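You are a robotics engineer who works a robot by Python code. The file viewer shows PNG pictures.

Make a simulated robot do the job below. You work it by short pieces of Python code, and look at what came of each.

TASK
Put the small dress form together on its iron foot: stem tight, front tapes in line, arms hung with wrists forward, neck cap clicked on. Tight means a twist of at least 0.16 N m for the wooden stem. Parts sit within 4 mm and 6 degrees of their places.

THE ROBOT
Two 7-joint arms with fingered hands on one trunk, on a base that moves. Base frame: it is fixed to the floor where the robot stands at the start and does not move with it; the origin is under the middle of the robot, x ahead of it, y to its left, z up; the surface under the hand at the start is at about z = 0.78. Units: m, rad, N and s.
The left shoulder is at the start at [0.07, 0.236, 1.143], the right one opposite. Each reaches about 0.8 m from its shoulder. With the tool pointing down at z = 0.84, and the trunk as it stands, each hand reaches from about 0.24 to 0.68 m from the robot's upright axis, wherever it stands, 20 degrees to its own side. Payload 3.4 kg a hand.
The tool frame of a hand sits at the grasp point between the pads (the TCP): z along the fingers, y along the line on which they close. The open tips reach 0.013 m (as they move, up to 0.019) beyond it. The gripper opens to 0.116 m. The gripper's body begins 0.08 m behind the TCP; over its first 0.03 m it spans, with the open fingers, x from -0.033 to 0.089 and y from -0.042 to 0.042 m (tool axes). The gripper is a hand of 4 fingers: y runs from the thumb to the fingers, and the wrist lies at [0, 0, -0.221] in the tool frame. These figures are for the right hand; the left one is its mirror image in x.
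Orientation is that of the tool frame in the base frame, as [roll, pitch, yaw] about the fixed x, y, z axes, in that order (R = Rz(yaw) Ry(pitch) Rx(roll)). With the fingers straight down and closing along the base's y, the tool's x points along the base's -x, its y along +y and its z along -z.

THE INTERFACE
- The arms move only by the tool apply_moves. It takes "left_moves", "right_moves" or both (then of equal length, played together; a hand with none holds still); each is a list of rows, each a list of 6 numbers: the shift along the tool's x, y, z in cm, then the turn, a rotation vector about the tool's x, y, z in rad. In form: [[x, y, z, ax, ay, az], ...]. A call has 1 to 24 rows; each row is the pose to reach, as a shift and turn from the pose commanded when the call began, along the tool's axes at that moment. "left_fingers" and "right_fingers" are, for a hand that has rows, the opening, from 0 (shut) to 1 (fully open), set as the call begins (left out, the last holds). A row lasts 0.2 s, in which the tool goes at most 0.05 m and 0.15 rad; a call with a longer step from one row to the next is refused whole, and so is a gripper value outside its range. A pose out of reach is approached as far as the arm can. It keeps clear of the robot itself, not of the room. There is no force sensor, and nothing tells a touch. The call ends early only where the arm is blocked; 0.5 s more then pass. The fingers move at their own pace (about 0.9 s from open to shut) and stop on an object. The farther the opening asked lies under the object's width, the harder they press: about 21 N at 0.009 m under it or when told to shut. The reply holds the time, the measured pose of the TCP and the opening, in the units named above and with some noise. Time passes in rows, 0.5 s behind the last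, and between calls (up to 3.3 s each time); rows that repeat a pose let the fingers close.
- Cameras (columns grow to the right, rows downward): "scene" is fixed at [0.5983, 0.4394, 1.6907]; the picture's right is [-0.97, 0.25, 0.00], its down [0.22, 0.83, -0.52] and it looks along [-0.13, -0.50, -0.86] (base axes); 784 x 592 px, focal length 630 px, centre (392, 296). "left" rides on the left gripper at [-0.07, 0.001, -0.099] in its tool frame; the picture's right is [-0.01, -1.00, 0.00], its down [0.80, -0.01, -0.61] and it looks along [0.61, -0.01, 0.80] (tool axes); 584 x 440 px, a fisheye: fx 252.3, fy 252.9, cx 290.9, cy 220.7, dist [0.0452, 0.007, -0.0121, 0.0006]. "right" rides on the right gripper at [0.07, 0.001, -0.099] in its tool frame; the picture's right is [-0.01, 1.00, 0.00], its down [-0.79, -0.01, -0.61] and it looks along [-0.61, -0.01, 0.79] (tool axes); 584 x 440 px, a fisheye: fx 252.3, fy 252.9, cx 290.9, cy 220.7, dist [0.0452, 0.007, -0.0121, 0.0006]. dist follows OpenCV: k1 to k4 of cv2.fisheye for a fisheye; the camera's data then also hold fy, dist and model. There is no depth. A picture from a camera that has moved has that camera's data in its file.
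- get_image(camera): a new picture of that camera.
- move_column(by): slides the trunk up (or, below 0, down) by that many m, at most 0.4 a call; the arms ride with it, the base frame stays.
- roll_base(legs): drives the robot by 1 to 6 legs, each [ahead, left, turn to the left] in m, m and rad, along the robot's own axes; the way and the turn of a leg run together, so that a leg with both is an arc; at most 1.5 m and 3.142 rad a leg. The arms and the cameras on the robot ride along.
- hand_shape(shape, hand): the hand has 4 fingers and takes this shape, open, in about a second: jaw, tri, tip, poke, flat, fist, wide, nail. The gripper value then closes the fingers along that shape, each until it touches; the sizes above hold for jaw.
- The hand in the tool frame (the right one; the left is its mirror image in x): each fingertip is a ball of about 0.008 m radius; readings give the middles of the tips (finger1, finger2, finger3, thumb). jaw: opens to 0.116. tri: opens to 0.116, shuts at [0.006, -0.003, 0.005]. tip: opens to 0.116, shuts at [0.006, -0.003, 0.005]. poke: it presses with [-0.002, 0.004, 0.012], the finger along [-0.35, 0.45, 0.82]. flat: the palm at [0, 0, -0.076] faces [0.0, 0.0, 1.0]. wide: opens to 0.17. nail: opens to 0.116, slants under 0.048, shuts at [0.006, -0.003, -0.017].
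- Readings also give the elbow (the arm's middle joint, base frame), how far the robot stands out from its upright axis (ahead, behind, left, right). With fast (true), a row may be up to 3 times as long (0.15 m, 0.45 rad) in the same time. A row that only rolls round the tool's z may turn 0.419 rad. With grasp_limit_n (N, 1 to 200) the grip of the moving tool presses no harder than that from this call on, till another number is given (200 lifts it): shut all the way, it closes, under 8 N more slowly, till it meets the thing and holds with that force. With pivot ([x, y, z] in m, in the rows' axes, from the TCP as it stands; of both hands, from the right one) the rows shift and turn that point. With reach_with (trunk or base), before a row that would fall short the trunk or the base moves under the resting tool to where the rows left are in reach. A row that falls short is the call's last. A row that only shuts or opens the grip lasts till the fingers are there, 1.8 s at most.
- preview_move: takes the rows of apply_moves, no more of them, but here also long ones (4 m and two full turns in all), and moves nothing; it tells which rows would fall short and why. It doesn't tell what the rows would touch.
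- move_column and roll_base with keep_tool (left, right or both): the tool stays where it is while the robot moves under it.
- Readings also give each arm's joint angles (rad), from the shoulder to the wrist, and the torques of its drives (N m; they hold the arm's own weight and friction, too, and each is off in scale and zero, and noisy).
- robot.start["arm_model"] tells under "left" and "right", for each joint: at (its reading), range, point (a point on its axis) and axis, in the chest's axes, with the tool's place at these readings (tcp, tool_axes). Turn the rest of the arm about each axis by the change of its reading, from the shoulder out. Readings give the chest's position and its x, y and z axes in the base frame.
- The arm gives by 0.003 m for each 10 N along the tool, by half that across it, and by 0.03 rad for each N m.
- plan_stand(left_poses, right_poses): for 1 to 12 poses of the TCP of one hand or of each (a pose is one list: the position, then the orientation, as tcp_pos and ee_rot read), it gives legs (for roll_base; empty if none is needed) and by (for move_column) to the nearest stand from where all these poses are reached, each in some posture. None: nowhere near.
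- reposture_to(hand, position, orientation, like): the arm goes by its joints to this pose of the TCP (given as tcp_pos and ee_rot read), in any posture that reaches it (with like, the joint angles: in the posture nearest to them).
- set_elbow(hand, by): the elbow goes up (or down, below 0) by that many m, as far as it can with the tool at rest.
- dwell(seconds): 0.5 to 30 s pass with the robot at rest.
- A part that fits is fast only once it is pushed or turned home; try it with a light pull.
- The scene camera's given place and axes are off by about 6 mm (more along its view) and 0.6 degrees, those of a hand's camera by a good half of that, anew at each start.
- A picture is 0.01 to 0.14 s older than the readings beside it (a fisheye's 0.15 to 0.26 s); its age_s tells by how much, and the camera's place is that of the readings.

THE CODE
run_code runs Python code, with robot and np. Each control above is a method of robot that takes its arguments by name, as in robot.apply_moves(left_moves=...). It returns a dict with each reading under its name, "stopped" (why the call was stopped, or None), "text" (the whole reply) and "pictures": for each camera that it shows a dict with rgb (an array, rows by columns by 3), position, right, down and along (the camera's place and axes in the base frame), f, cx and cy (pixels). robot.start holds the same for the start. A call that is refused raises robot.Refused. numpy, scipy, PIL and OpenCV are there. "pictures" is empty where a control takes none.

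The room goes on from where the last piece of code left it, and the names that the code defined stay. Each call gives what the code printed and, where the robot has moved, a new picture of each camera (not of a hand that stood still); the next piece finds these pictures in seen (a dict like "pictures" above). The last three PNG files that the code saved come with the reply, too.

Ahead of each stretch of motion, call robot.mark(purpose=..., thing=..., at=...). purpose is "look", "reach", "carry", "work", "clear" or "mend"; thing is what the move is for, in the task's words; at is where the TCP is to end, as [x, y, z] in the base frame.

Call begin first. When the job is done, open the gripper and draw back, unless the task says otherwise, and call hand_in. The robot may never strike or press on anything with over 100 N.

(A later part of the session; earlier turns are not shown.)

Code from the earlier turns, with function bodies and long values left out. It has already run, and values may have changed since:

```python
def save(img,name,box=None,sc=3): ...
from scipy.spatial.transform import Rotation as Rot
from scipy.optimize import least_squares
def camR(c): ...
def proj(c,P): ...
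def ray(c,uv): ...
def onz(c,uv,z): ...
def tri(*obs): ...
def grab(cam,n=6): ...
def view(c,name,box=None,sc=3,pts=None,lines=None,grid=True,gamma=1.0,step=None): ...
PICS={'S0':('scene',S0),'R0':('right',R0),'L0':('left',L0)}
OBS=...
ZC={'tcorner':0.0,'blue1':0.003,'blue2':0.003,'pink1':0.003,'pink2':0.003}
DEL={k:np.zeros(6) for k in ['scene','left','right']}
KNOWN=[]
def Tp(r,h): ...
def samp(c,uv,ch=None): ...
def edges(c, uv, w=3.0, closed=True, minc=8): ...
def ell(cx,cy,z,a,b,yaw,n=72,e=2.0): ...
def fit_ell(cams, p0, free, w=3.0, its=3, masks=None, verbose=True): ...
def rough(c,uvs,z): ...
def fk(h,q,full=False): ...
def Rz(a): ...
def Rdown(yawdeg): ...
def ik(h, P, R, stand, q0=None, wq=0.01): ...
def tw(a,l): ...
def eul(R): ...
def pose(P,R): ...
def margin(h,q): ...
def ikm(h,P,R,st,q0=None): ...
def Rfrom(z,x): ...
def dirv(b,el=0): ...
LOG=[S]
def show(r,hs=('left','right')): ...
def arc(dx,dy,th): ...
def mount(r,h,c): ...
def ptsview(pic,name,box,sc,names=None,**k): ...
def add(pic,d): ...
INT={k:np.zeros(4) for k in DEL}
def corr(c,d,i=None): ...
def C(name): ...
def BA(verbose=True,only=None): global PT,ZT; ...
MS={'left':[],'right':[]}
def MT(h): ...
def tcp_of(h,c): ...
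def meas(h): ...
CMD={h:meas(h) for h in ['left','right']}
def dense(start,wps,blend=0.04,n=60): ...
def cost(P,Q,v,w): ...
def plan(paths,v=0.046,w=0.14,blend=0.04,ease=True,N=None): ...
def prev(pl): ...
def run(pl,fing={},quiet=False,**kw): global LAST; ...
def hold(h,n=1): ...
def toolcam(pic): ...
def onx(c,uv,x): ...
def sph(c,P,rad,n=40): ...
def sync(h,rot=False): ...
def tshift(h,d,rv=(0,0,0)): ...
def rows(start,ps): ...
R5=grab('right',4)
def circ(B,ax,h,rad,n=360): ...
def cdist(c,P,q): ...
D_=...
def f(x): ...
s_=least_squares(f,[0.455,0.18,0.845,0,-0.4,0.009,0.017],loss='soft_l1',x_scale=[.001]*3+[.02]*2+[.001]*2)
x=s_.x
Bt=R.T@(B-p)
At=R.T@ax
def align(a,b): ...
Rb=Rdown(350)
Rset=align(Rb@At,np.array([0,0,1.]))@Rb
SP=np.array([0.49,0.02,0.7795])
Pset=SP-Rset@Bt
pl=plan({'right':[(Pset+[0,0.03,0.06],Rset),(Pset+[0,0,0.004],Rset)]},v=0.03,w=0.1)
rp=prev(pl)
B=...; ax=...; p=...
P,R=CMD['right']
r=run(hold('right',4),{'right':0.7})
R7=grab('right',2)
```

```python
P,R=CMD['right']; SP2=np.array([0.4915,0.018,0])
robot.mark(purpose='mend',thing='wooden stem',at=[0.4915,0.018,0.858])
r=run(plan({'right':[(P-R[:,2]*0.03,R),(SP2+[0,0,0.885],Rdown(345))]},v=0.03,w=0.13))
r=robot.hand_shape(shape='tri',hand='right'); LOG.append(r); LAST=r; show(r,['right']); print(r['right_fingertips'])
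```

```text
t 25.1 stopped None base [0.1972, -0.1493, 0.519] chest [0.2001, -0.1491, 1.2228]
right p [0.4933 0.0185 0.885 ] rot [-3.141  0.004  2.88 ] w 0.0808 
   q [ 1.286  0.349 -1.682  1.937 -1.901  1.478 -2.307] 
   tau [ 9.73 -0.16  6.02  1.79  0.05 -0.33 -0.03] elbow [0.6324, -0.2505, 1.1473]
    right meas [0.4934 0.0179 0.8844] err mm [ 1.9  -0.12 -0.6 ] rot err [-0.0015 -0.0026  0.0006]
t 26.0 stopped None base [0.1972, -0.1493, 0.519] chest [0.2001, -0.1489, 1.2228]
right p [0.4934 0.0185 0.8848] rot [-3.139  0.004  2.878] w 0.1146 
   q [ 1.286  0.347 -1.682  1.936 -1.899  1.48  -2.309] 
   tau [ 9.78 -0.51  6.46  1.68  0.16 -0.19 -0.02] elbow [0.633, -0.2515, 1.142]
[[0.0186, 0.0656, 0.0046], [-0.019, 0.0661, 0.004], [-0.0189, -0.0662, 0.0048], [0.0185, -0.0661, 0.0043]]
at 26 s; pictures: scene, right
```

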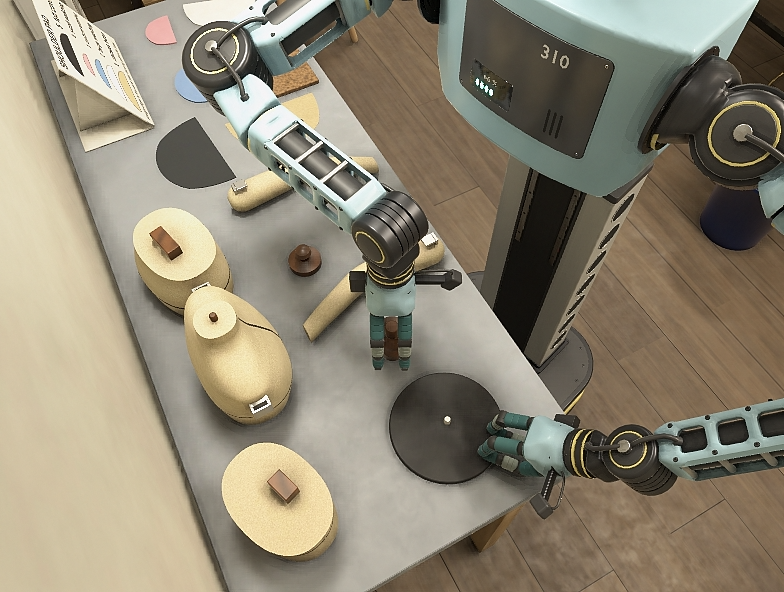

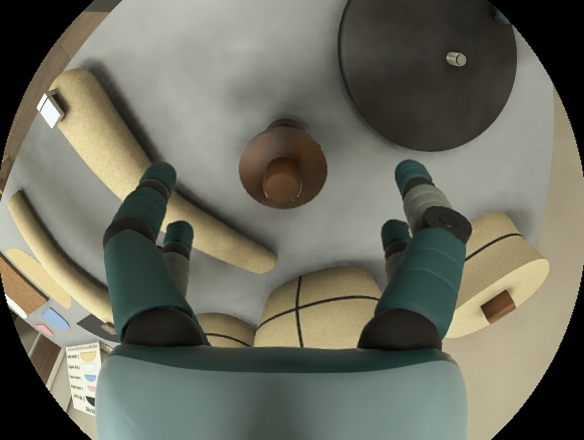

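```python
M0={h:MT(h) for h in ['left','right']}; print(M0,[len(MS[h]) for h in MS])
def fuse(h,c,r):
    t,Rm=M0[h]; Rc=Rot.from_matrix(camR(c).T).as_matrix(); R1_=Rc@Rm.T; p1=np.array(c['position'])-R1_@t
    p2,R2_=Tp(r,h); R=Rot.from_matrix([R1_,R2_]).mean().as_matrix(); p=(p1+p2)/2
    c=dict(c); c['raw']=(p1,R1_,p2,R2_); c['position']=p+R@t; c['right'],c['down'],c['along']=(R@Rm).T; c['T']=(p,R); return c
for nm,i in [('R0',0),('L0',0),('R1',2),('L1',2),('R2',4),('L2',4),('R3',5),('R4',6),('R5',7),('L5',7)]:
    h,c=PICS[nm]; PICS[nm]=(h,fuse(h,c,LOG[i])); a=PICS[nm][1]['raw']; print(nm,LOG[i]['t'],((a[0]-a[2])*1000).round(1),Rot.from_matrix(a[1]@a[3].T).as_rotvec())
for nm in ['R6','L6']: PICS.pop(nm)
def snap(nm,n=3):
    h={'R':'right','L':'left','S':'scene'}[nm[0]]; c=grab(h,n)
    if h!='scene': c=fuse(h,c,LOG[-1])
    PICS[nm]=(h,c); return c
PD={}
def C(name):
    k,c=PICS[name]; return corr(c,DEL[k]+PD.get(name,0),INT[k])
def toolcam(pic):
    h,c0=PICS[pic]; p,R=c0['T']; c=dict(corr(c0,DEL[h],INT[h])); c['position']=R.T@(c['position']-p)
    for k in ['right','down','along']: c[k]=R.T@c[k]
    return c
def TOOL(pic):
    # tool pose in the world as refined by the adjustment
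    tc=toolcam(pic); c=C(pic); R=camR(c).T@camR(tc); return c['position']-R@tc['position'],R
def BA(verbose=True,only=None):
    global ZT,PT
    names=[n for n in OBS if len(OBS[n])>1]; ks=['scene','left','right']
    byp={}
    for i,n in enumerate(names):
        for p,uv in OBS[n].items(): byp.setdefault(p,[]).append((i,n,uv))
    hp=[p for p in byp if p[0]!='S']; n3=3*len(names)
    x0=np.r_[np.concatenate([DEL[k] for k in ks]),np.concatenate([INT[k] for k in ks]),ZT,np.concatenate([tri(*[(C(p),uv) for p,uv in OBS[n].items()])[0] for n in names]),np.concatenate([PD.get(p,np.zeros(6)) for p in hp])]
    def f(x,det=False):
        D={k:x[6*j:6*j+6] for j,k in enumerate(ks)}; I={k:x[18+4*j:22+4*j] for j,k in enumerate(ks)}; r=[];info=[]; X=x[31:31+n3].reshape(-1,3); E=dict(zip(hp,x[31+n3:].reshape(-1,6)))
        for p,L in byp.items():
            k,c=PICS[p]; cc=corr(c,D[k]+E.get(p,0),I[k])
            e=proj(cc,X[[a[0] for a in L]])-np.array([a[2] for a in L]); r+=list(e.ravel()/0.35)
            if det: info+=[(a[1],p,ee) for a,ee in zip(L,e)]
        for i,n in enumerate(names):
            if n in ZC: r.append((X[i,2]-x[30]-ZC[n])/0.0012)
        for p,uv,Pt,s in KNOWN:   # points known in the tool frame
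            k,c=PICS[p]; e=proj(corr(c,D[k],I[k]),c['T'][0]+c['T'][1]@Pt)[0]-uv; r+=list(e/s); info.append(('known',p,e))
        r+=list(x[:6]/[.004,.004,.007,.007,.007,.007])+list(x[6:12]/[.002,.002,.003,.004,.004,.004])+list(x[12:18]/[.002,.002,.003,.004,.004,.004])
        r+=list(x[18:30]/np.tile([0.001,0.4,0.4,0.001],3)); r.append((x[30]-0.78)/0.003)
        r+=list((x[31+n3:].reshape(-1,6)/[.0007,.0007,.0007,.001,.001,.001]).ravel())
        return info if det else np.array(r)
    sc=np.full(len(x0),0.001); sc[18:30]=np.tile([0.001,0.3,0.3,0.001],3)
    s=least_squares(f,x0,loss='soft_l1',f_scale=2,x_scale=sc,max_nfev=25); x=s.x
    for j,k in enumerate(ks): DEL[k]=x[6*j:6*j+6]; INT[k]=x[18+4*j:22+4*j]
    ZT=x[30]; PT={n:x[31+3*i:34+3*i] for i,n in enumerate(names)}; PD.update(dict(zip(hp,x[31+n3:].reshape(-1,6))))
    sd=np.sqrt(np.diag(np.linalg.inv(s.jac.T@s.jac)))
    if verbose:
        for k in DEL: print(k,DEL[k],INT[k])
        print('ZT',ZT,sd[30],'sd right',sd[12:18],'sd left',sd[6:12])
        for i,n in enumerate(names):
            if only is None or n in only: print(n,PT[n],sd[31+3*i:34+3*i])
        print('PD',{p:(PD[p][:3]*1000).round(1).tolist() for p in hp})
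        print('big res',[(n,p,e.round(1)) for n,p,e in f(x,True) if np.abs(e).max()>0.7])
add('R5',{'stud':(290.7,147.3)}); add('L5',{'stud':(372.5,169.5),'neckpin':(559.3,117),'hA':(489,145)})
add('R3',{'stemtop':(280.5,235.5)})
snap('R8');snap('S8');snap('L8')
BA(only=['stud','stemtop'])
ptsview('R8','a.png',(230,100,340,220),8,gamma=0.7)
ptsview('R8','b.png',(420,30,560,340),4,gamma=0.8)
ptsview('R8','c.png',(0,60,200,370),4)
```

```text
{'left': (array([-0.07  ,  0.0015, -0.0991]), array([[-0.01  ,  0.7946,  0.6071],
       [-1.    , -0.008 , -0.006 ],
       [ 0.0001, -0.6071,  0.7946]])), 'right': (array([ 0.0704,  0.0005, -0.0993]), array([[-0.0101, -0.7953, -0.6062],
       [ 0.9999, -0.0085, -0.0054],
       [-0.0009, -0.6062,  0.7953]]))} [2, 2]
R0 0.0 [ 1.1 -0.7 -0.7] [ 0.0003  0.0005 -0.0009]
L0 0.0 [0.2 0.3 0.7] [-0.0009 -0.0016 -0.0013]
R1 4.0 [-1.3  0.1  0.7] [-0.     -0.0006  0.0009]
L1 4.0 [-0.  -0.4 -0.7] [-0.0001  0.0018  0.0013]
R2 8.4 [-0.4  0.9 -1.5] [ 0.0004 -0.0011  0.0009]
L2 8.4 [-1.4 -0.5 -0.6] [ 0.002  -0.0009 -0.0007]
R3 10.2 [-1.7 -1.4 -1.7] [ 0.0004 -0.0017  0.0006]
R4 12.1 [ 0.5  0.1 -0.4] [ 0.0025 -0.0011  0.0009]
R5 18.1 [-0.6  1.4 -0.6] [-0.0026 -0.0011 -0.0012]
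L5 18.1 [-0.8  2.2  0.8] [-0.0007 -0.0007  0.0008]
scene [-0.001   0.0004  0.0028 -0.0079 -0.0014  0.014 ] [-0.0001 -0.0017 -0.0861  0.    ]
left [-0.0008  0.0002 -0.0014 -0.001   0.0013  0.0005] [ 0.0002 -0.0126 -0.1887  0.0006]
right [ 0.0031  0.     -0.0033 -0.0025  0.0021  0.003 ] [-0.      0.0896 -0.1028  0.0002]
ZT 0.7794270270839243 0.0014862115428457474 sd right [0.0008 0.0009 0.0013 0.0021 0.0021 0.0015] sd left [0.0011 0.0011 0.0014 0.0021 0.0022 0.002 ]
stud [0.448  0.1574 0.8122] [0.0008 0.0008 0.0011]
stemtop [ 0.8188 -0.3654  0.8618] [0.0008 0.0009 0.0013]
PD {'R0': [-0.3, 0.4, -0.3], 'L0': [0.7, -0.5, -0.0], 'R1': [0.9, -0.7, -0.3], 'L1': [-0.3, 0.2, -1.1], 'L2': [-0.5, 0.1, 0.4], 'R5': [0.3, 0.3, 0.1], 'L5': [0.0, 0.2, 0.4], 'R2': [-0.2, -1.1, 0.5], 'R3': [-0.4, 1.1, -0.1]}
big res []
R8 stud [458.7  59.5]
R8 wA [485.7 318.6]
R8 wB [489.5 323.8]
R8 wC [514.7 307.3]
R8 wD [512.3 301.8]
R8 wDb [504.7 288.4]
R8 hookB [109. 329.]
R8 hookA [ 49.9 110.9]
R8 cork1 [ 29.  314.5]
R8 cork2 [ 46.7 301.6]
R8 blue1 [ 49.5 307.4]
R8 blue2 [ 41.3 316.5]
R8 pink1 [ 42.8 324.3]
R8 pink2 [ 34.5 325.3]
R8 capknob [147.9 279.6]
R8 blk1 [100.9 307.7]
at 26 s; pictures: a.png, b.png, c.png
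```

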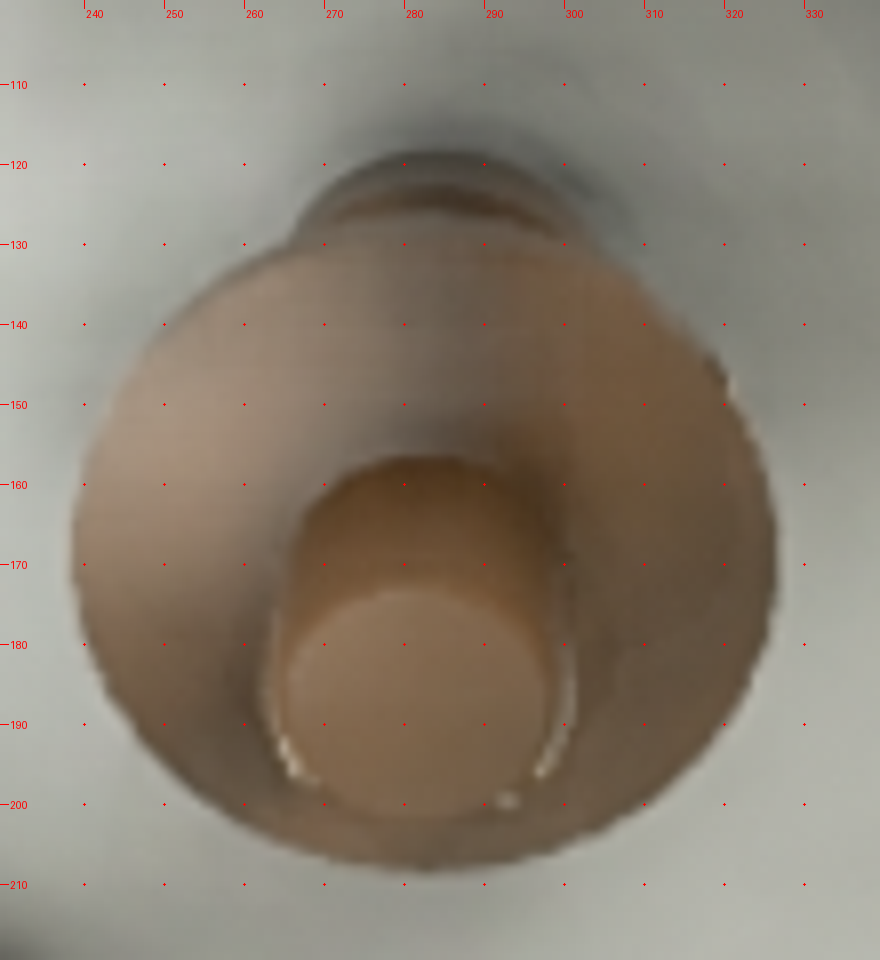

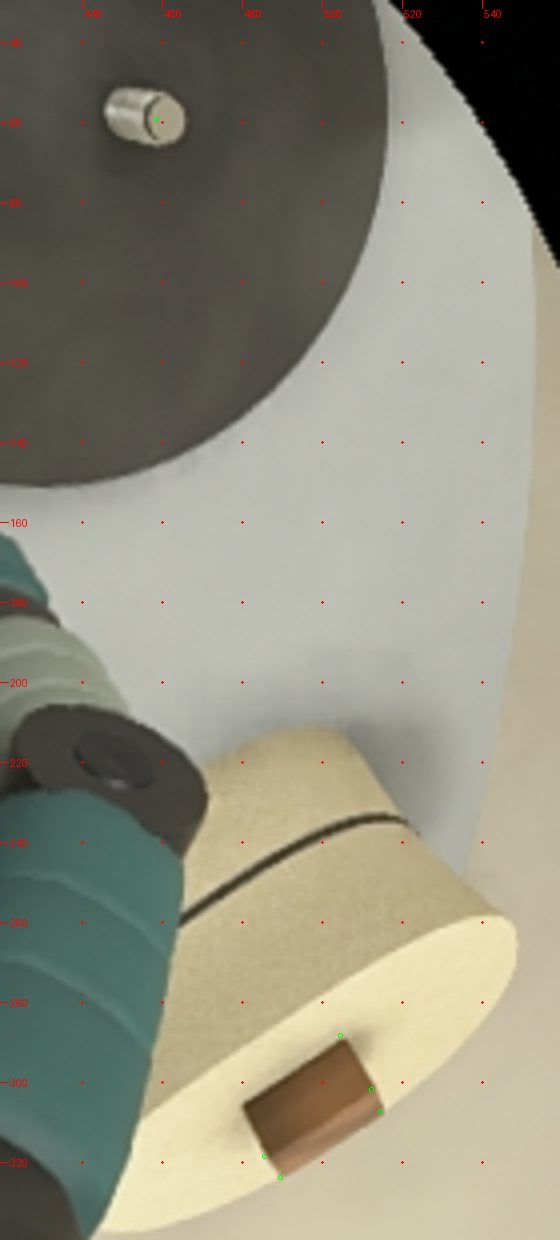

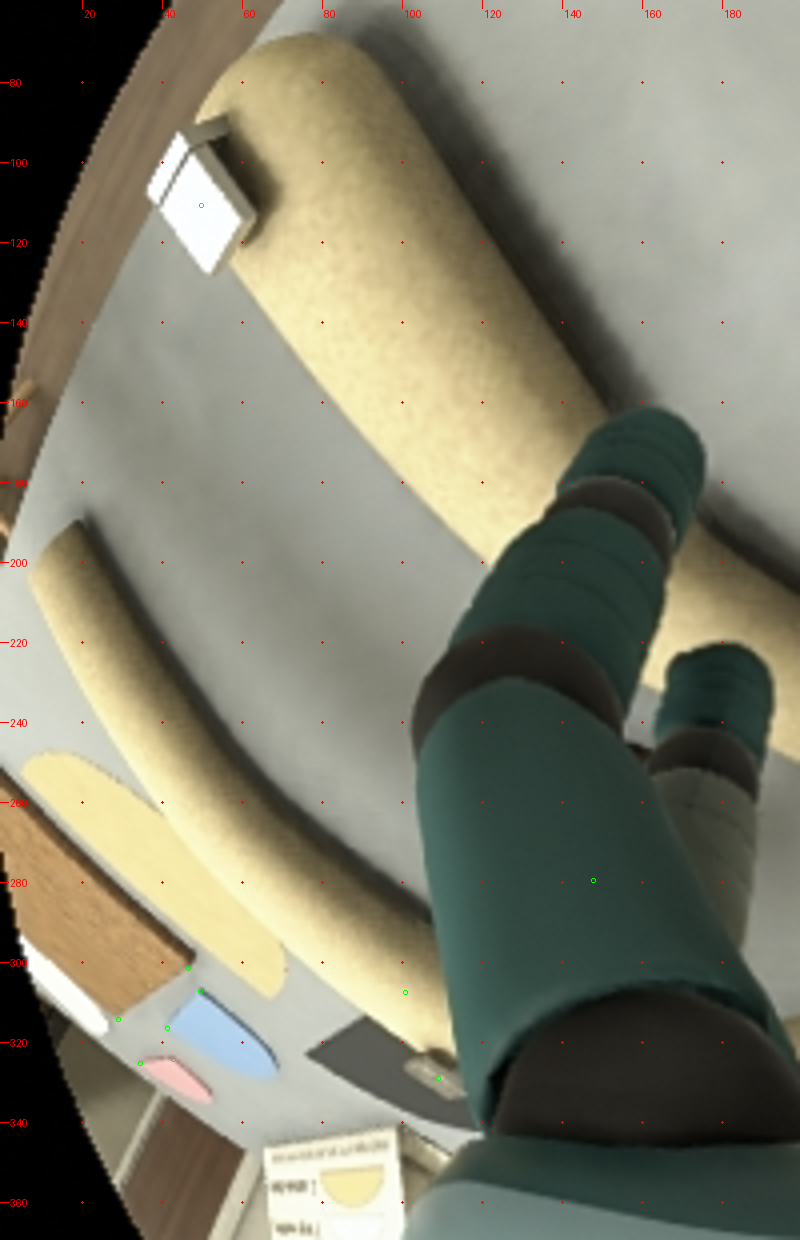

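```python
add('R8',{'stud':(461.2,59.3),'wB':(490,323.3),'wC':(515.3,307),'wDb':(505.7,289),'blue1':(49.8,307),'cork1':(28.7,314),'pegtop2':(281.6,187.5)})
BA(only=['stud'])
tc=toolcam('R8'); c=C('R8'); pT,RT=TOOL('R8')
peg=onz(c,(281.6,187.5),0.8618); pegt=RT.T@(peg-pT); print(peg,pegt,pT)
f1=fit_ell([c],[peg[0],peg[1],0.8427,0.028,0.028,0,2],[0,1,2],w=4,masks=[lambda q:(q[:,1]>165)])
tgt=tshift('right',[pegt[0]-0.006,pegt[1]+0.002,pegt[2]+0.0085-0.005])
r=run(plan({'right':[tgt]},v=0.008,N=6),{'right':0.3}); print(r['right_fingertips'])
snap('R9'); tc=toolcam('R9')
view(PICS['R9'][1],'a.png',(190,120,380,280),6,lines=[sph(tc,np.array(t),0.008) for t in r['right_fingertips']],gamma=0.6)
```

```text
scene [-0.0016  0.      0.0031 -0.0086 -0.001   0.0135] [-0.0001  0.0025 -0.0849  0.    ]
left [-0.0005 -0.     -0.0014 -0.001   0.0009 -0.0002] [ 0.0002  0.0104 -0.1832  0.0006]
right [ 0.0027 -0.0001 -0.0025 -0.0026  0.0027  0.0029] [-0.0001 -0.008  -0.1934  0.    ]
ZT 0.7788195712232808 0.001458744549971849 sd right [0.0008 0.0009 0.0012 0.002  0.002  0.0015] sd left [0.001  0.001  0.0014 0.002  0.0022 0.0019]
stud [0.4482 0.1576 0.8124] [0.0008 0.0008 0.0011]
PD {'R0': [0.0, 0.3, -0.4], 'L0': [0.6, -0.5, -0.0], 'R1': [1.1, -0.7, -0.5], 'L1': [-0.3, 0.2, -1.2], 'L2': [-0.4, 0.1, 0.4], 'R5': [0.7, 0.3, 0.1], 'L5': [0.1, 0.2, 0.4], 'R8': [-0.7, 0.1, 0.2], 'R2': [-0.3, -1.2, 0.5], 'R3': [-0.4, 1.1, -0.1]}
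big res []
[0.4925 0.0155 0.8618] [ 0.0005 -0.0022  0.0226] [0.4935 0.0176 0.8844]
fit [0.4927 0.0154 0.8423 0.028  0.028  0.     2.    ] yaw deg 0.0 med res 0.09 [51]
t 27.9 stopped None base [0.1972, -0.1493, 0.519] chest [0.2001, -0.1489, 1.2228]
right p [0.4973 0.0149 0.858 ] rot [-3.139  0.004  2.88 ] w 0.034 
   q [ 1.25   0.354 -1.723  1.901 -1.946  1.431 -2.332] 
   tau [ 9.46  0.11  5.96  2.34  0.13 -0.32 -0.04] elbow [0.6321, -0.2541, 1.133]
    right meas [0.4984 0.0154 0.859 ] err mm [ 1.65 -0.99  0.12] rot err [-0.0033 -0.0037  0.0006]
[[0.0196, 0.025, 0.005], [-0.0194, 0.0251, 0.005], [-0.0185, -0.0249, 0.0052], [0.0186, -0.0254, 0.006]]
at 28 s; pictures: scene, right, a.png
```

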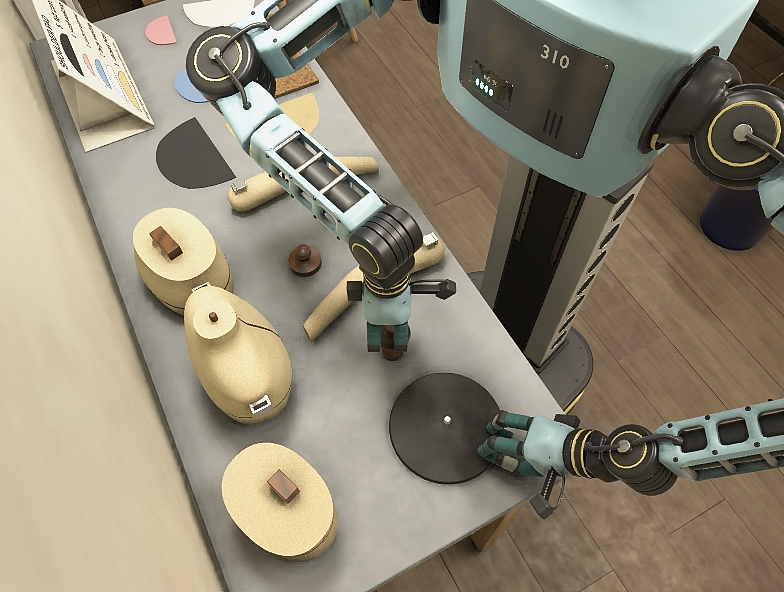

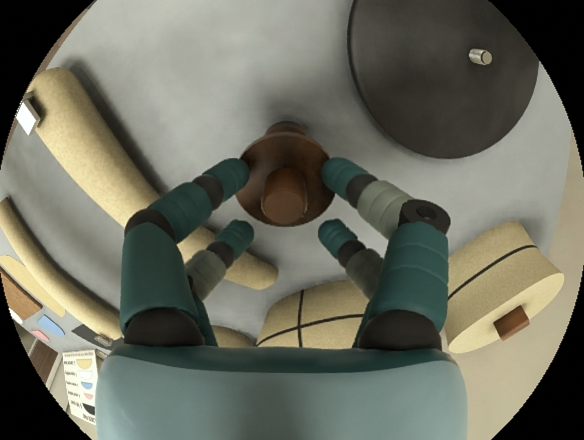

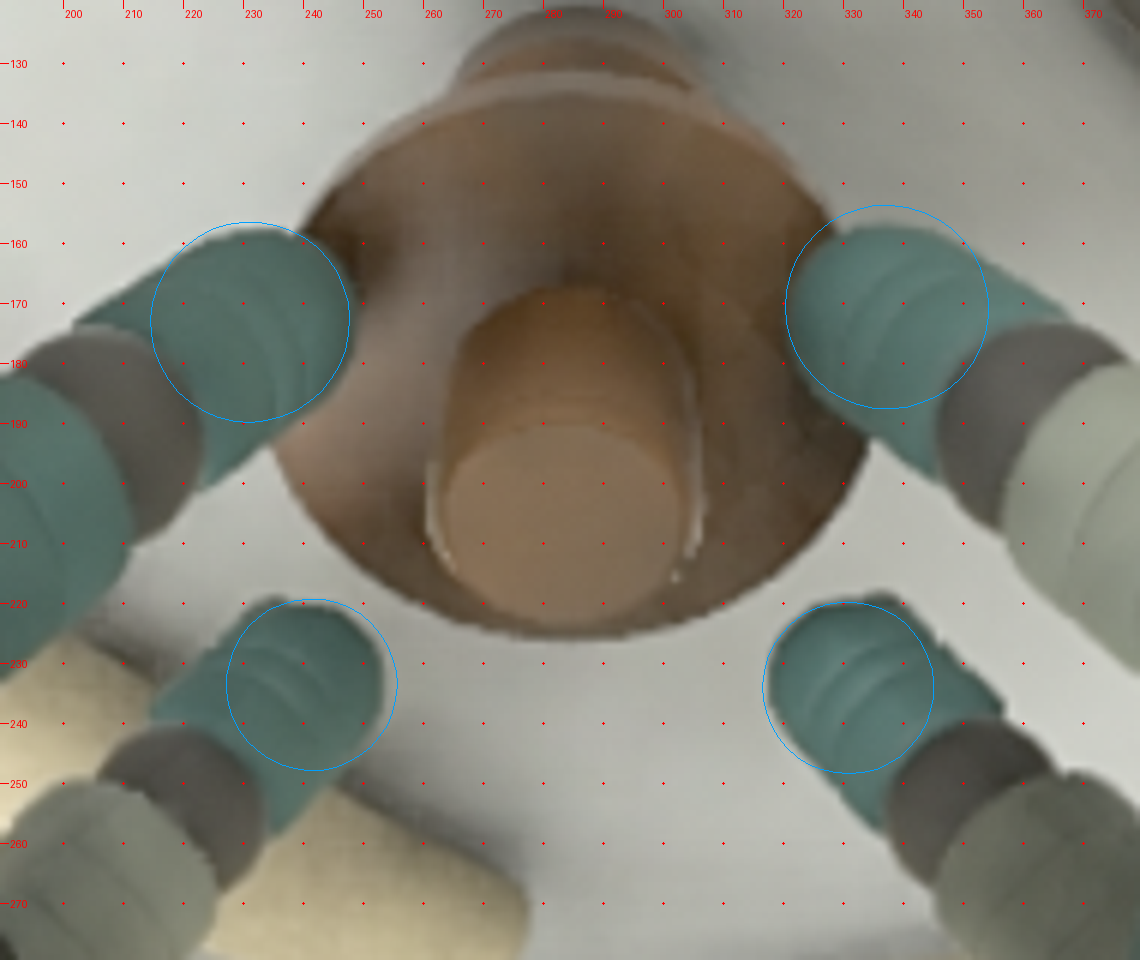

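```python
tc=toolcam('R9'); f1=fit_ell([tc],[0.006,-0.002,0.016,0.028,0.028,0,2],[0,1,2],w=4,masks=[lambda q:(q[:,1]>196)])
o,d=ray(tc,(283.3,207)); pegt=o+d*(f1[2]-0.0192-o[2])/d[2]; print(pegt)
r=robot.hand_shape(shape='jaw',hand='right'); LOG.append(r)
zb=f1[2]+0.0635
robot.mark(purpose='mend',thing='wooden stem',at=[0.4926,0.0155,0.796])
t1=tshift('right',[pegt[0],pegt[1],0.012]); t2=tshift('right',[pegt[0],pegt[1],zb-0.0170]); print(t2[0])
r=run(plan({'right':[t1,t2]},v=0.018,blend=0.01),{'right':0.55}); print(r['right_fingertips'])
snap('R10');snap('L10'); tc=toolcam('R10')
view(PICS['R10'][1],'a.png',(150,120,420,350),4,gamma=0.6,lines=[proj(tc,ell(0,0,0.017-h,rd,rd,0)) for h,rd in [(0,0.017),(0.0635,0.028),(0.083,0.0093)]])
view(PICS['L10'][1],'b.png',(340,110,520,250),6,gamma=0.7)
```

```text
fit [ 0.0054 -0.0004  0.0162  0.028   0.028   0.      2.    ] yaw deg 0.0 med res 0.08 [38]
[ 0.0047 -0.0006 -0.003 ]
[0.4921 0.017  0.7961]
t 30.4 stopped None base [0.1972, -0.1493, 0.519] chest [0.2, -0.1489, 1.2228]
right p [0.4945 0.0136 0.7959] rot [-3.139  0.004  2.878] w 0.0615 
   q [ 1.157  0.314 -1.813  1.778 -2.051  1.318 -2.351] 
   tau [ 9.04 -0.76  5.88  2.47  0.12 -0.21 -0.03] elbow [0.6153, -0.2505, 1.1086]
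    right meas [0.4945 0.0141 0.7956] err mm [ 2.36 -2.9  -0.56] rot err [-0.0054 -0.0014 -0.0005]
[[0.0193, 0.0377, 0.0055], [-0.0188, 0.0375, 0.0052], [-0.0184, -0.0384, 0.0049], [0.0182, -0.0388, 0.0038]]
at 30 s; pictures: scene, right, a.png, b.png
```

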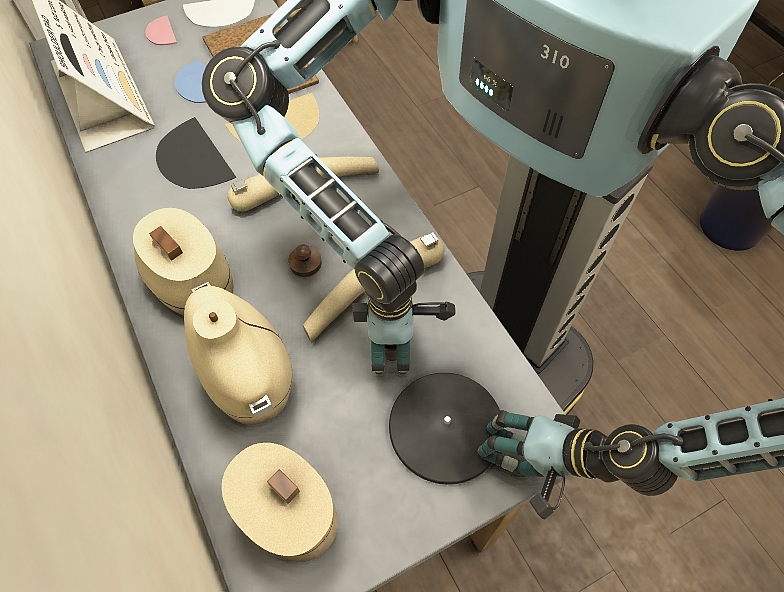

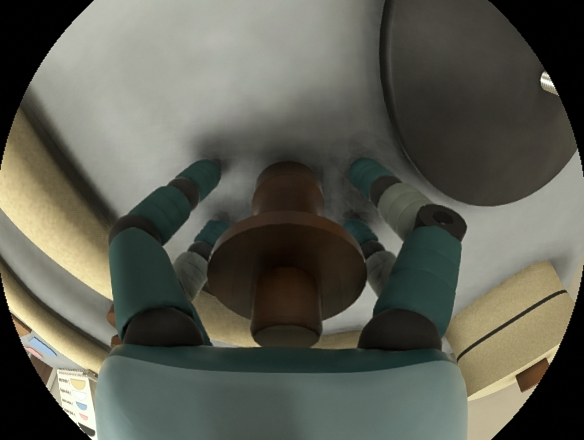

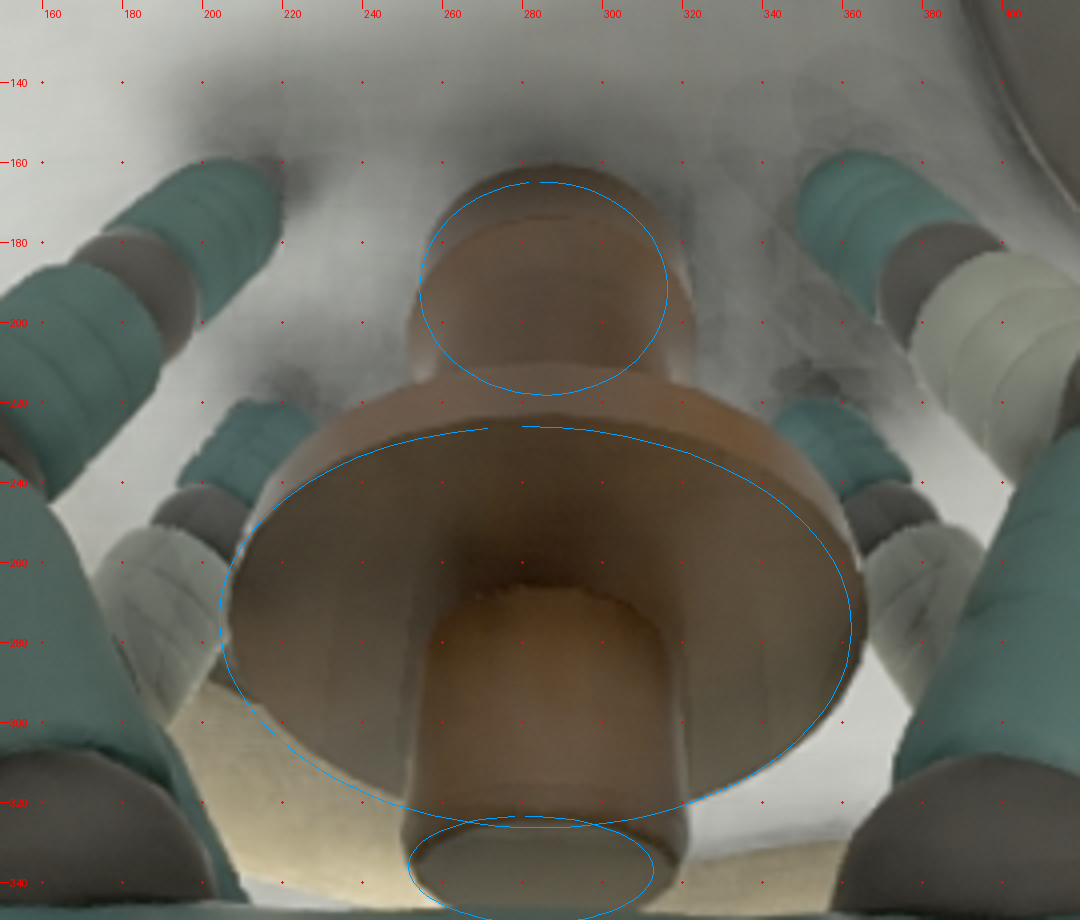

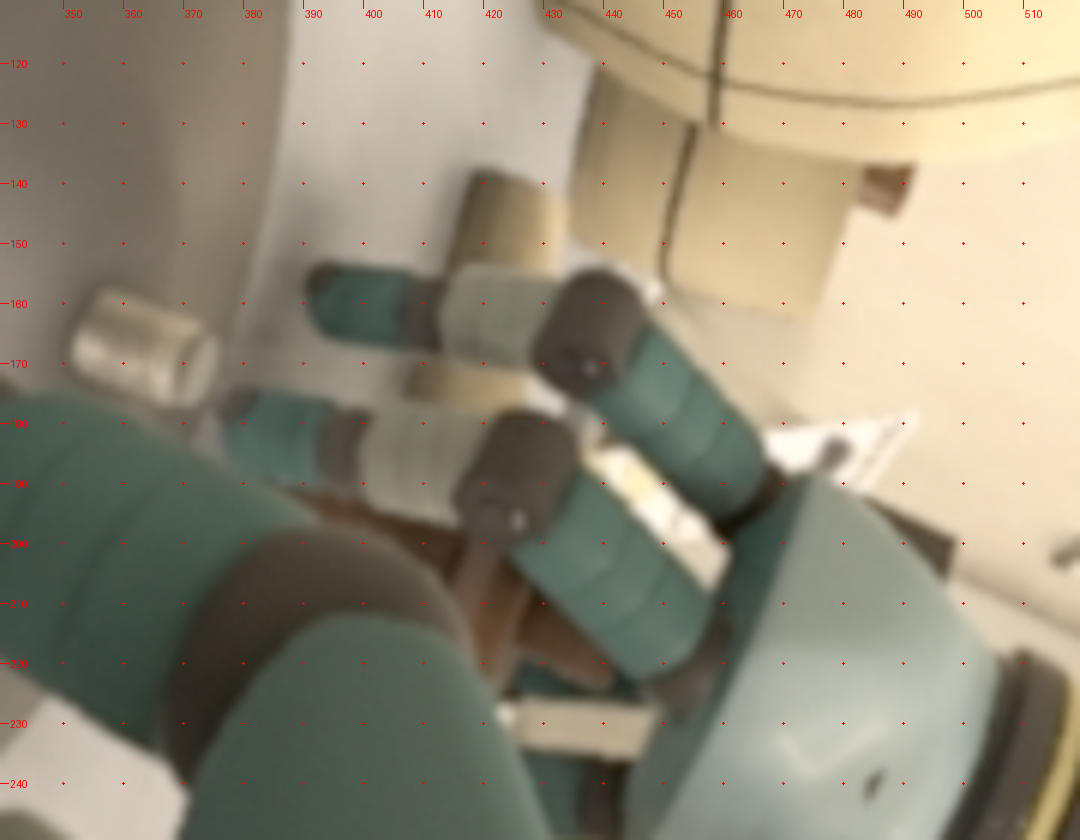

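```python
tgt=tshift('right',[0.0006,0.0008,0])
r=run({'right':[tgt]*10},{'right':0.0},grasp_limit_n=14); print(r['right_fingertips'])
snap('R11'); tc=toolcam('R11')
view(PICS['R11'][1],'a.png',(150,120,420,350),4,gamma=0.6,lines=[proj(tc,ell(0,0,0.017-h,rd,rd,0)) for h,rd in [(0,0.018),(0.0635,0.028),(0.083,0.0093)]])
```

```text
t 33.0 stopped None base [0.1972, -0.1493, 0.519] chest [0.2001, -0.1489, 1.2228]
right p [0.4924 0.0173 0.796 ] rot [-3.139  0.004  2.878] w 0.0098 
   q [ 1.157  0.311 -1.812  1.773 -2.049  1.318 -2.353] 
   tau [ 9.51 -1.36  6.01  2.63  0.16 -0.17 -0.04] elbow [0.6163, -0.251, 1.1067]
    right meas [0.4936 0.0153 0.7962] err mm [ 1.83 -2.6   0.06] rot err [-0.0035 -0.0036 -0.0013]
[[0.0189, 0.0127, 0.0042], [-0.0182, 0.0123, 0.0035], [-0.019, -0.013, 0.004], [0.0195, -0.013, 0.0036]]
at 33 s; pictures: scene, right, a.png
```

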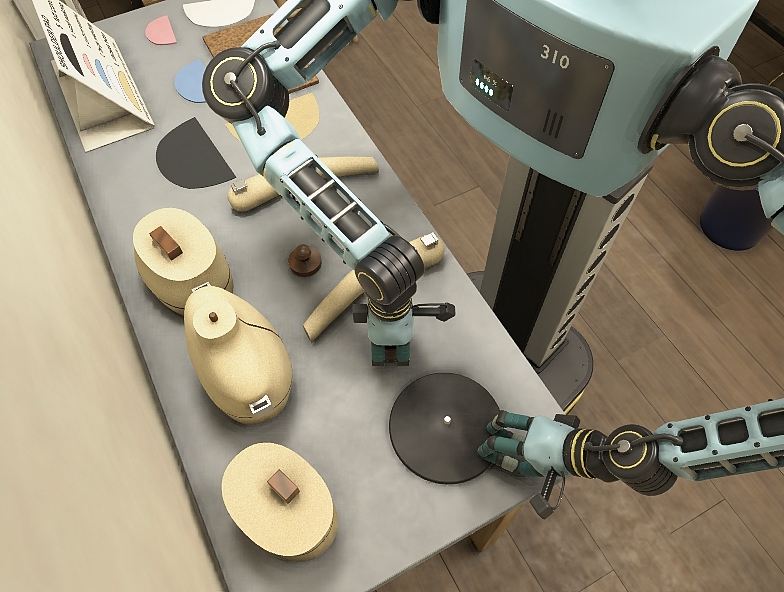

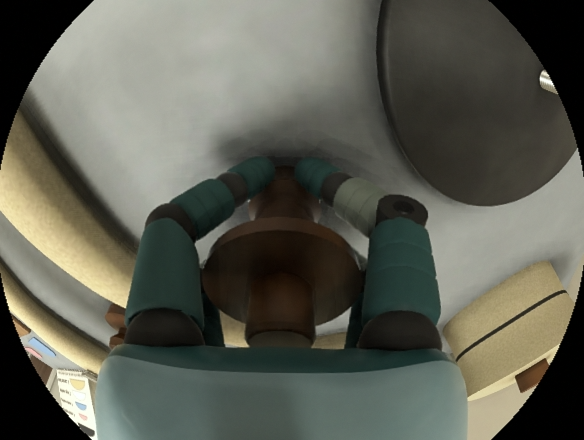

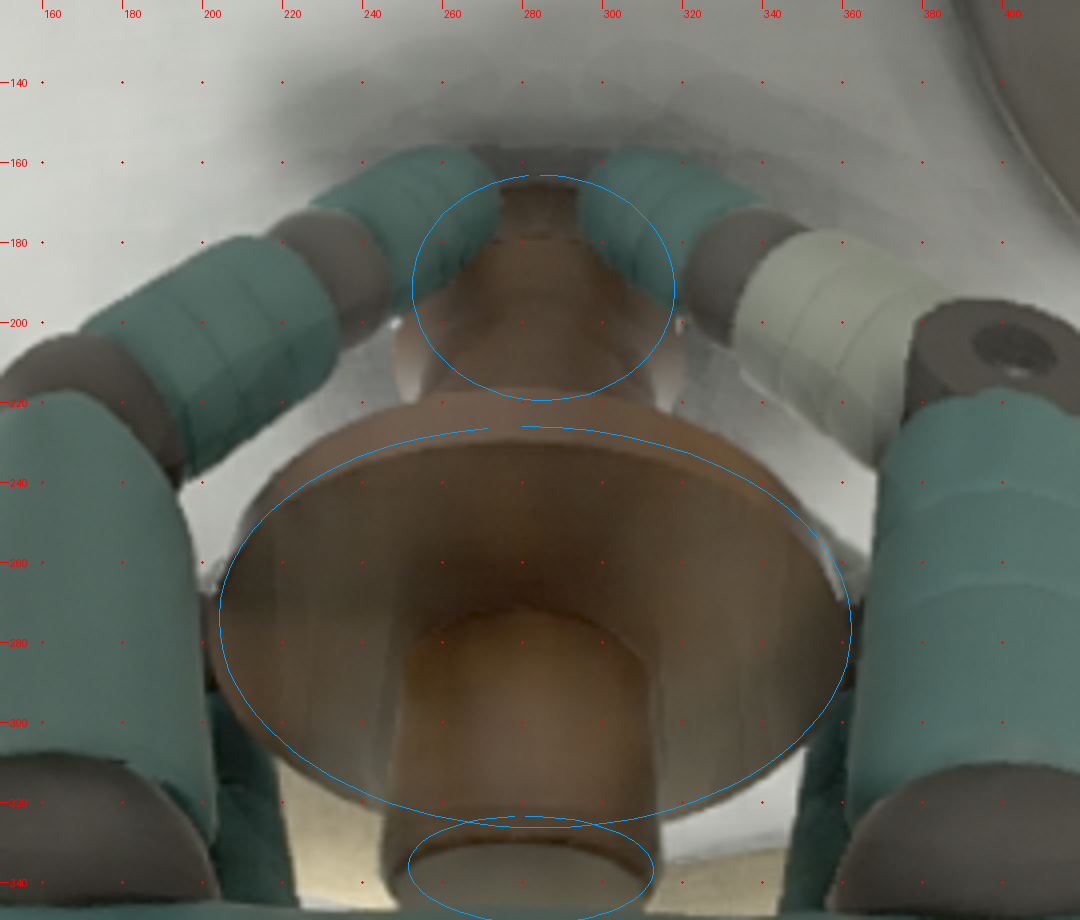

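```python
STUD=np.r_[PT['stud'][:2],0]
P,R=CMD['right']; off=np.array([0.002,-0.003,0])   # where the hand lands against the command here
pl=plan({'right':[(P+[0,0,0.05],Rdown(347)),(STUD-off+[0.003,-0.02,0.855],Rdown(369)),(STUD-off+[0,0,0.84],Rdown(371))]},v=0.03,w=0.12,blend=0.025)
rp=prev(pl)
if 'every row is in reach' in rp['text']:
    robot.mark(purpose='carry',thing='wooden stem',at=[0.448,0.158,0.828])
    r=run(pl); print(r['right_fingertips'])
    snap('R12');snap('L12');snap('S12'); tc=toolcam('R12')
    view(PICS['R12'][1],'a.png',(150,100,420,350),4,gamma=0.6,lines=[proj(tc,ell(0,0,0.017-h,rd,rd,0)) for h,rd in [(0,0.018),(0.0635,0.028),(0.083,0.0093)]])
    view(PICS['L12'][1],'b.png',(330,110,520,250),6,gamma=0.7)
```

```text
8 rows; every row is in reach
right fingertips at the last pose, as now bent (base frame): [[0.427, 0.167, 0.836], [0.464, 0.175, 0.837], [0.469, 0.15, 0.837], [0.432, 0.144, 0.837]]
t 35.1 stopped None base [0.1972, -0.1493, 0.519] chest [0.1989, -0.1491, 1.2221]
right p [0.4468 0.1583 0.841 ] rot [-3.136  0.003 -2.952] w 0.0095 
   q [ 1.232 -0.223 -1.742  1.201 -1.854  1.374 -2.894] 
   tau [ 9.55 -2.35  5.93  1.41  0.06 -0.23 -0.02] elbow [0.5466, -0.1216, 1.1321]
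    right meas [0.4461 0.1596 0.8396] err mm [-0.06 -1.02 -0.42] rot err [-0.0038 -0.0049 -0.0034]
[[0.0189, 0.0127, 0.0042], [-0.0182, 0.0123, 0.0035], [-0.0195, -0.0116, 0.0039], [0.0187, -0.0108, 0.0038]]
at 35 s; pictures: scene, right, a.png, b.png
```

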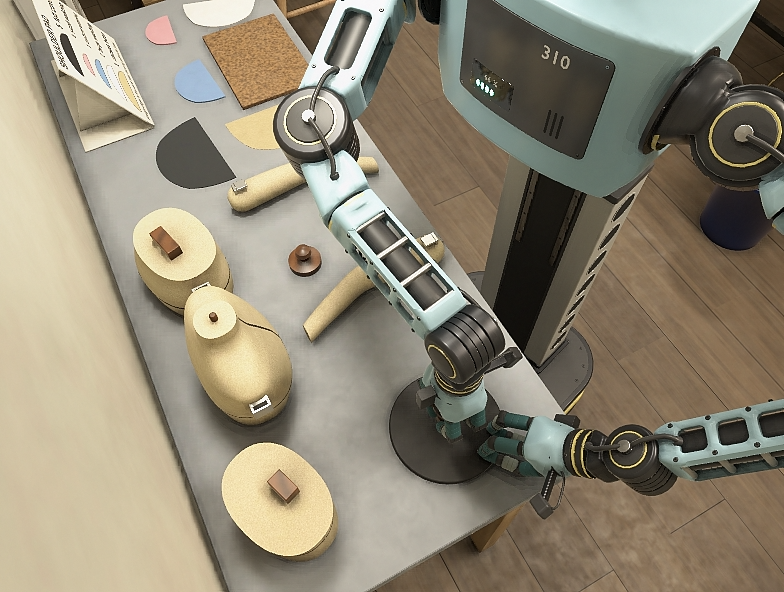

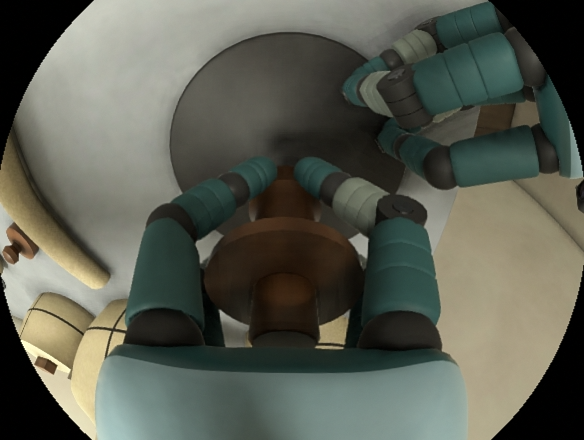

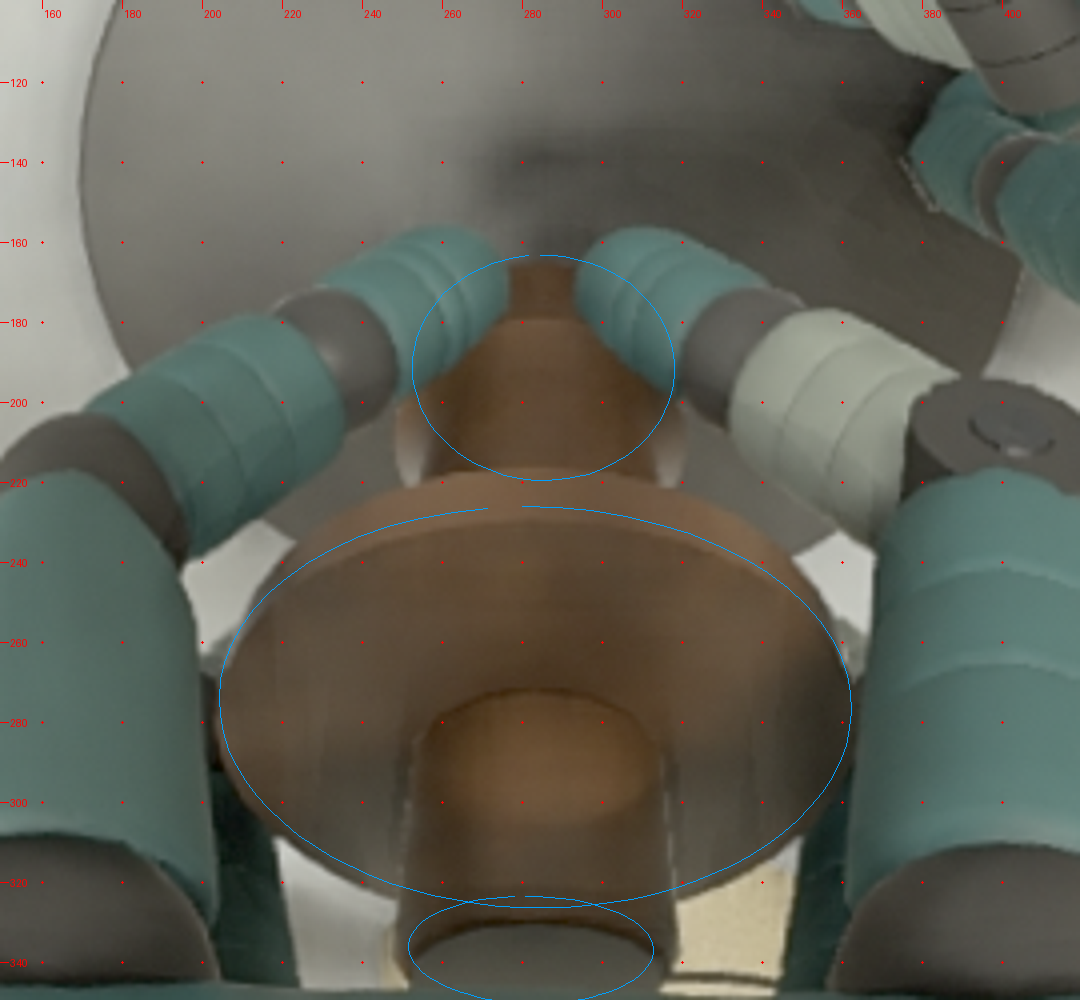

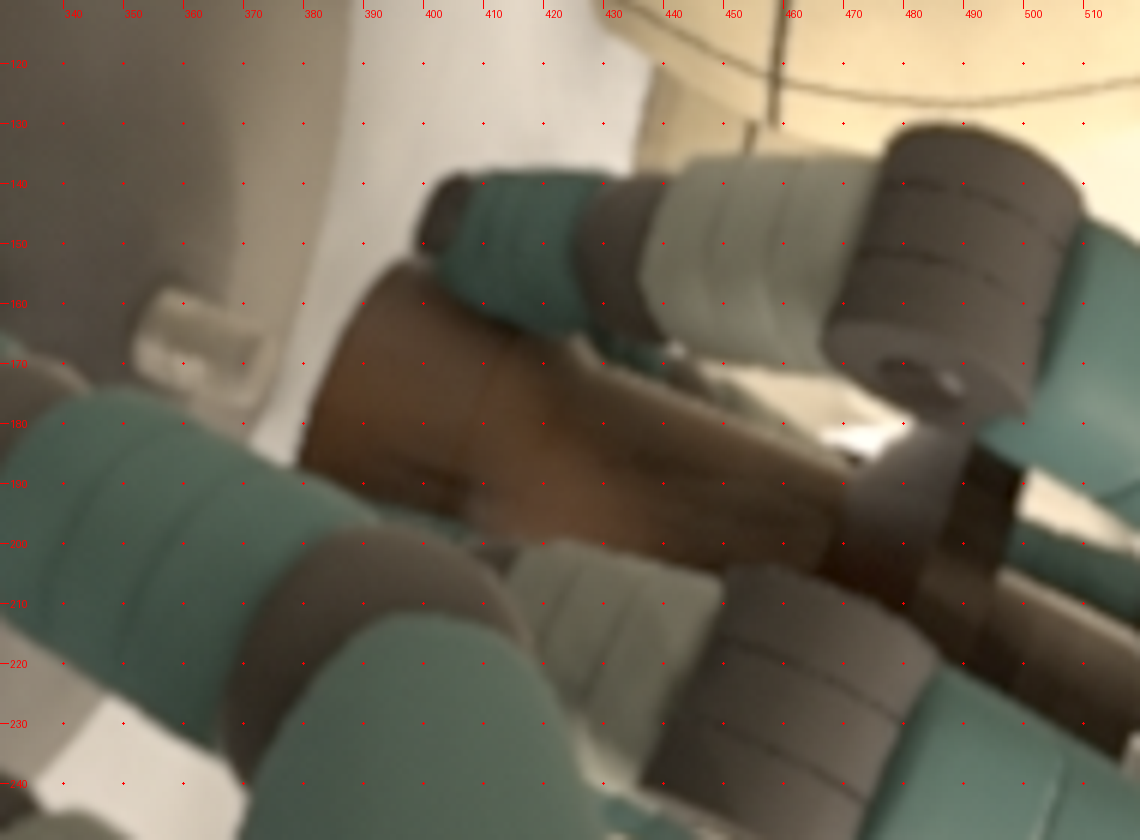

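```python
# rim of the foot from the pictures where the stud is visible too
sx,sy=PT['stud'][:2]
far=lambda pic:(lambda q: np.array([ (onz(C(pic),u,0.786)[:2]-[sx,sy])@(C(pic)['position'][:2]-[sx,sy])<0.0 for u in q]))
rim=fit_ell([C('S2'),C('R8'),C('R5'),C('L2'),C('R1')],[sx,sy,0.786,0.085,0.085,0,2],[0,1,2,3],w=3,masks=[far(p) for p in ['S2','R8','R5','L2','R1']])
for pic in ['R5','R8']: fit_ell([C(pic)],rim,[0,1],w=3)
c=C('R12'); pT,RT=TOOL('R12')
m=lambda q:((q[:,0]<345)&(q[:,1]<190))
f2=fit_ell([c],rim,[0,1],w=4,masks=[m]); f3=fit_ell([c],rim,[0,1,2],w=4,masks=[m])
print('tool',pT,'stud by readings',PT['stud'],'by rim',f2[:2]-rim[:2]+[sx,sy],f3[:3]-rim[:3]+PT['stud'])
B=pT+RT@np.array([0,0,0.016]); print('stem bottom',B)
view(PICS['R12'][1],'a.png',(150,20,420,260),4,gamma=0.6,lines=[proj(c,ell(*f2[:6]))])
cl=C('L5')
view(PICS['L12'][1],'b.png',(340,135,440,215),12,gamma=0.6,lines=[proj(cl,ell(*B,0.018,0.018,0)),proj(cl,ell(*B[:2],B[2]+0.014,0.018,0.018,0)),proj(cl,ell(*PT['stud'],0.004,0.004,0)),proj(cl,np.array([[sx,sy,z] for z in np.linspace(0.8,0.9,10)]))])
```

```text
fit [0.448  0.1577 0.7854 0.0846 0.0846 0.     2.    ] yaw deg 0.0 med res 0.12 [41, 30, 16, 31, 37]
fit [0.4482 0.1575 0.7854 0.0846 0.0846 0.     2.    ] yaw deg 0.0 med res 0.12 [50]
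fit [0.4483 0.1572 0.7854 0.0846 0.0846 0.     2.    ] yaw deg 0.0 med res 0.29 [58]
fit [0.447  0.1608 0.7854 0.0846 0.0846 0.     2.    ] yaw deg 0.0 med res 0.15 [31]
fit [0.4471 0.1603 0.7838 0.0846 0.0846 0.     2.    ] yaw deg 0.0 med res 0.06 [32]
tool [0.4464 0.1589 0.8403] stud by readings [0.4482 0.1576 0.8124] by rim [0.4471 0.1608] [0.4472 0.1602 0.8108]
stem bottom [0.4465 0.1589 0.8243]
at 35 s; pictures: a.png, b.png
```

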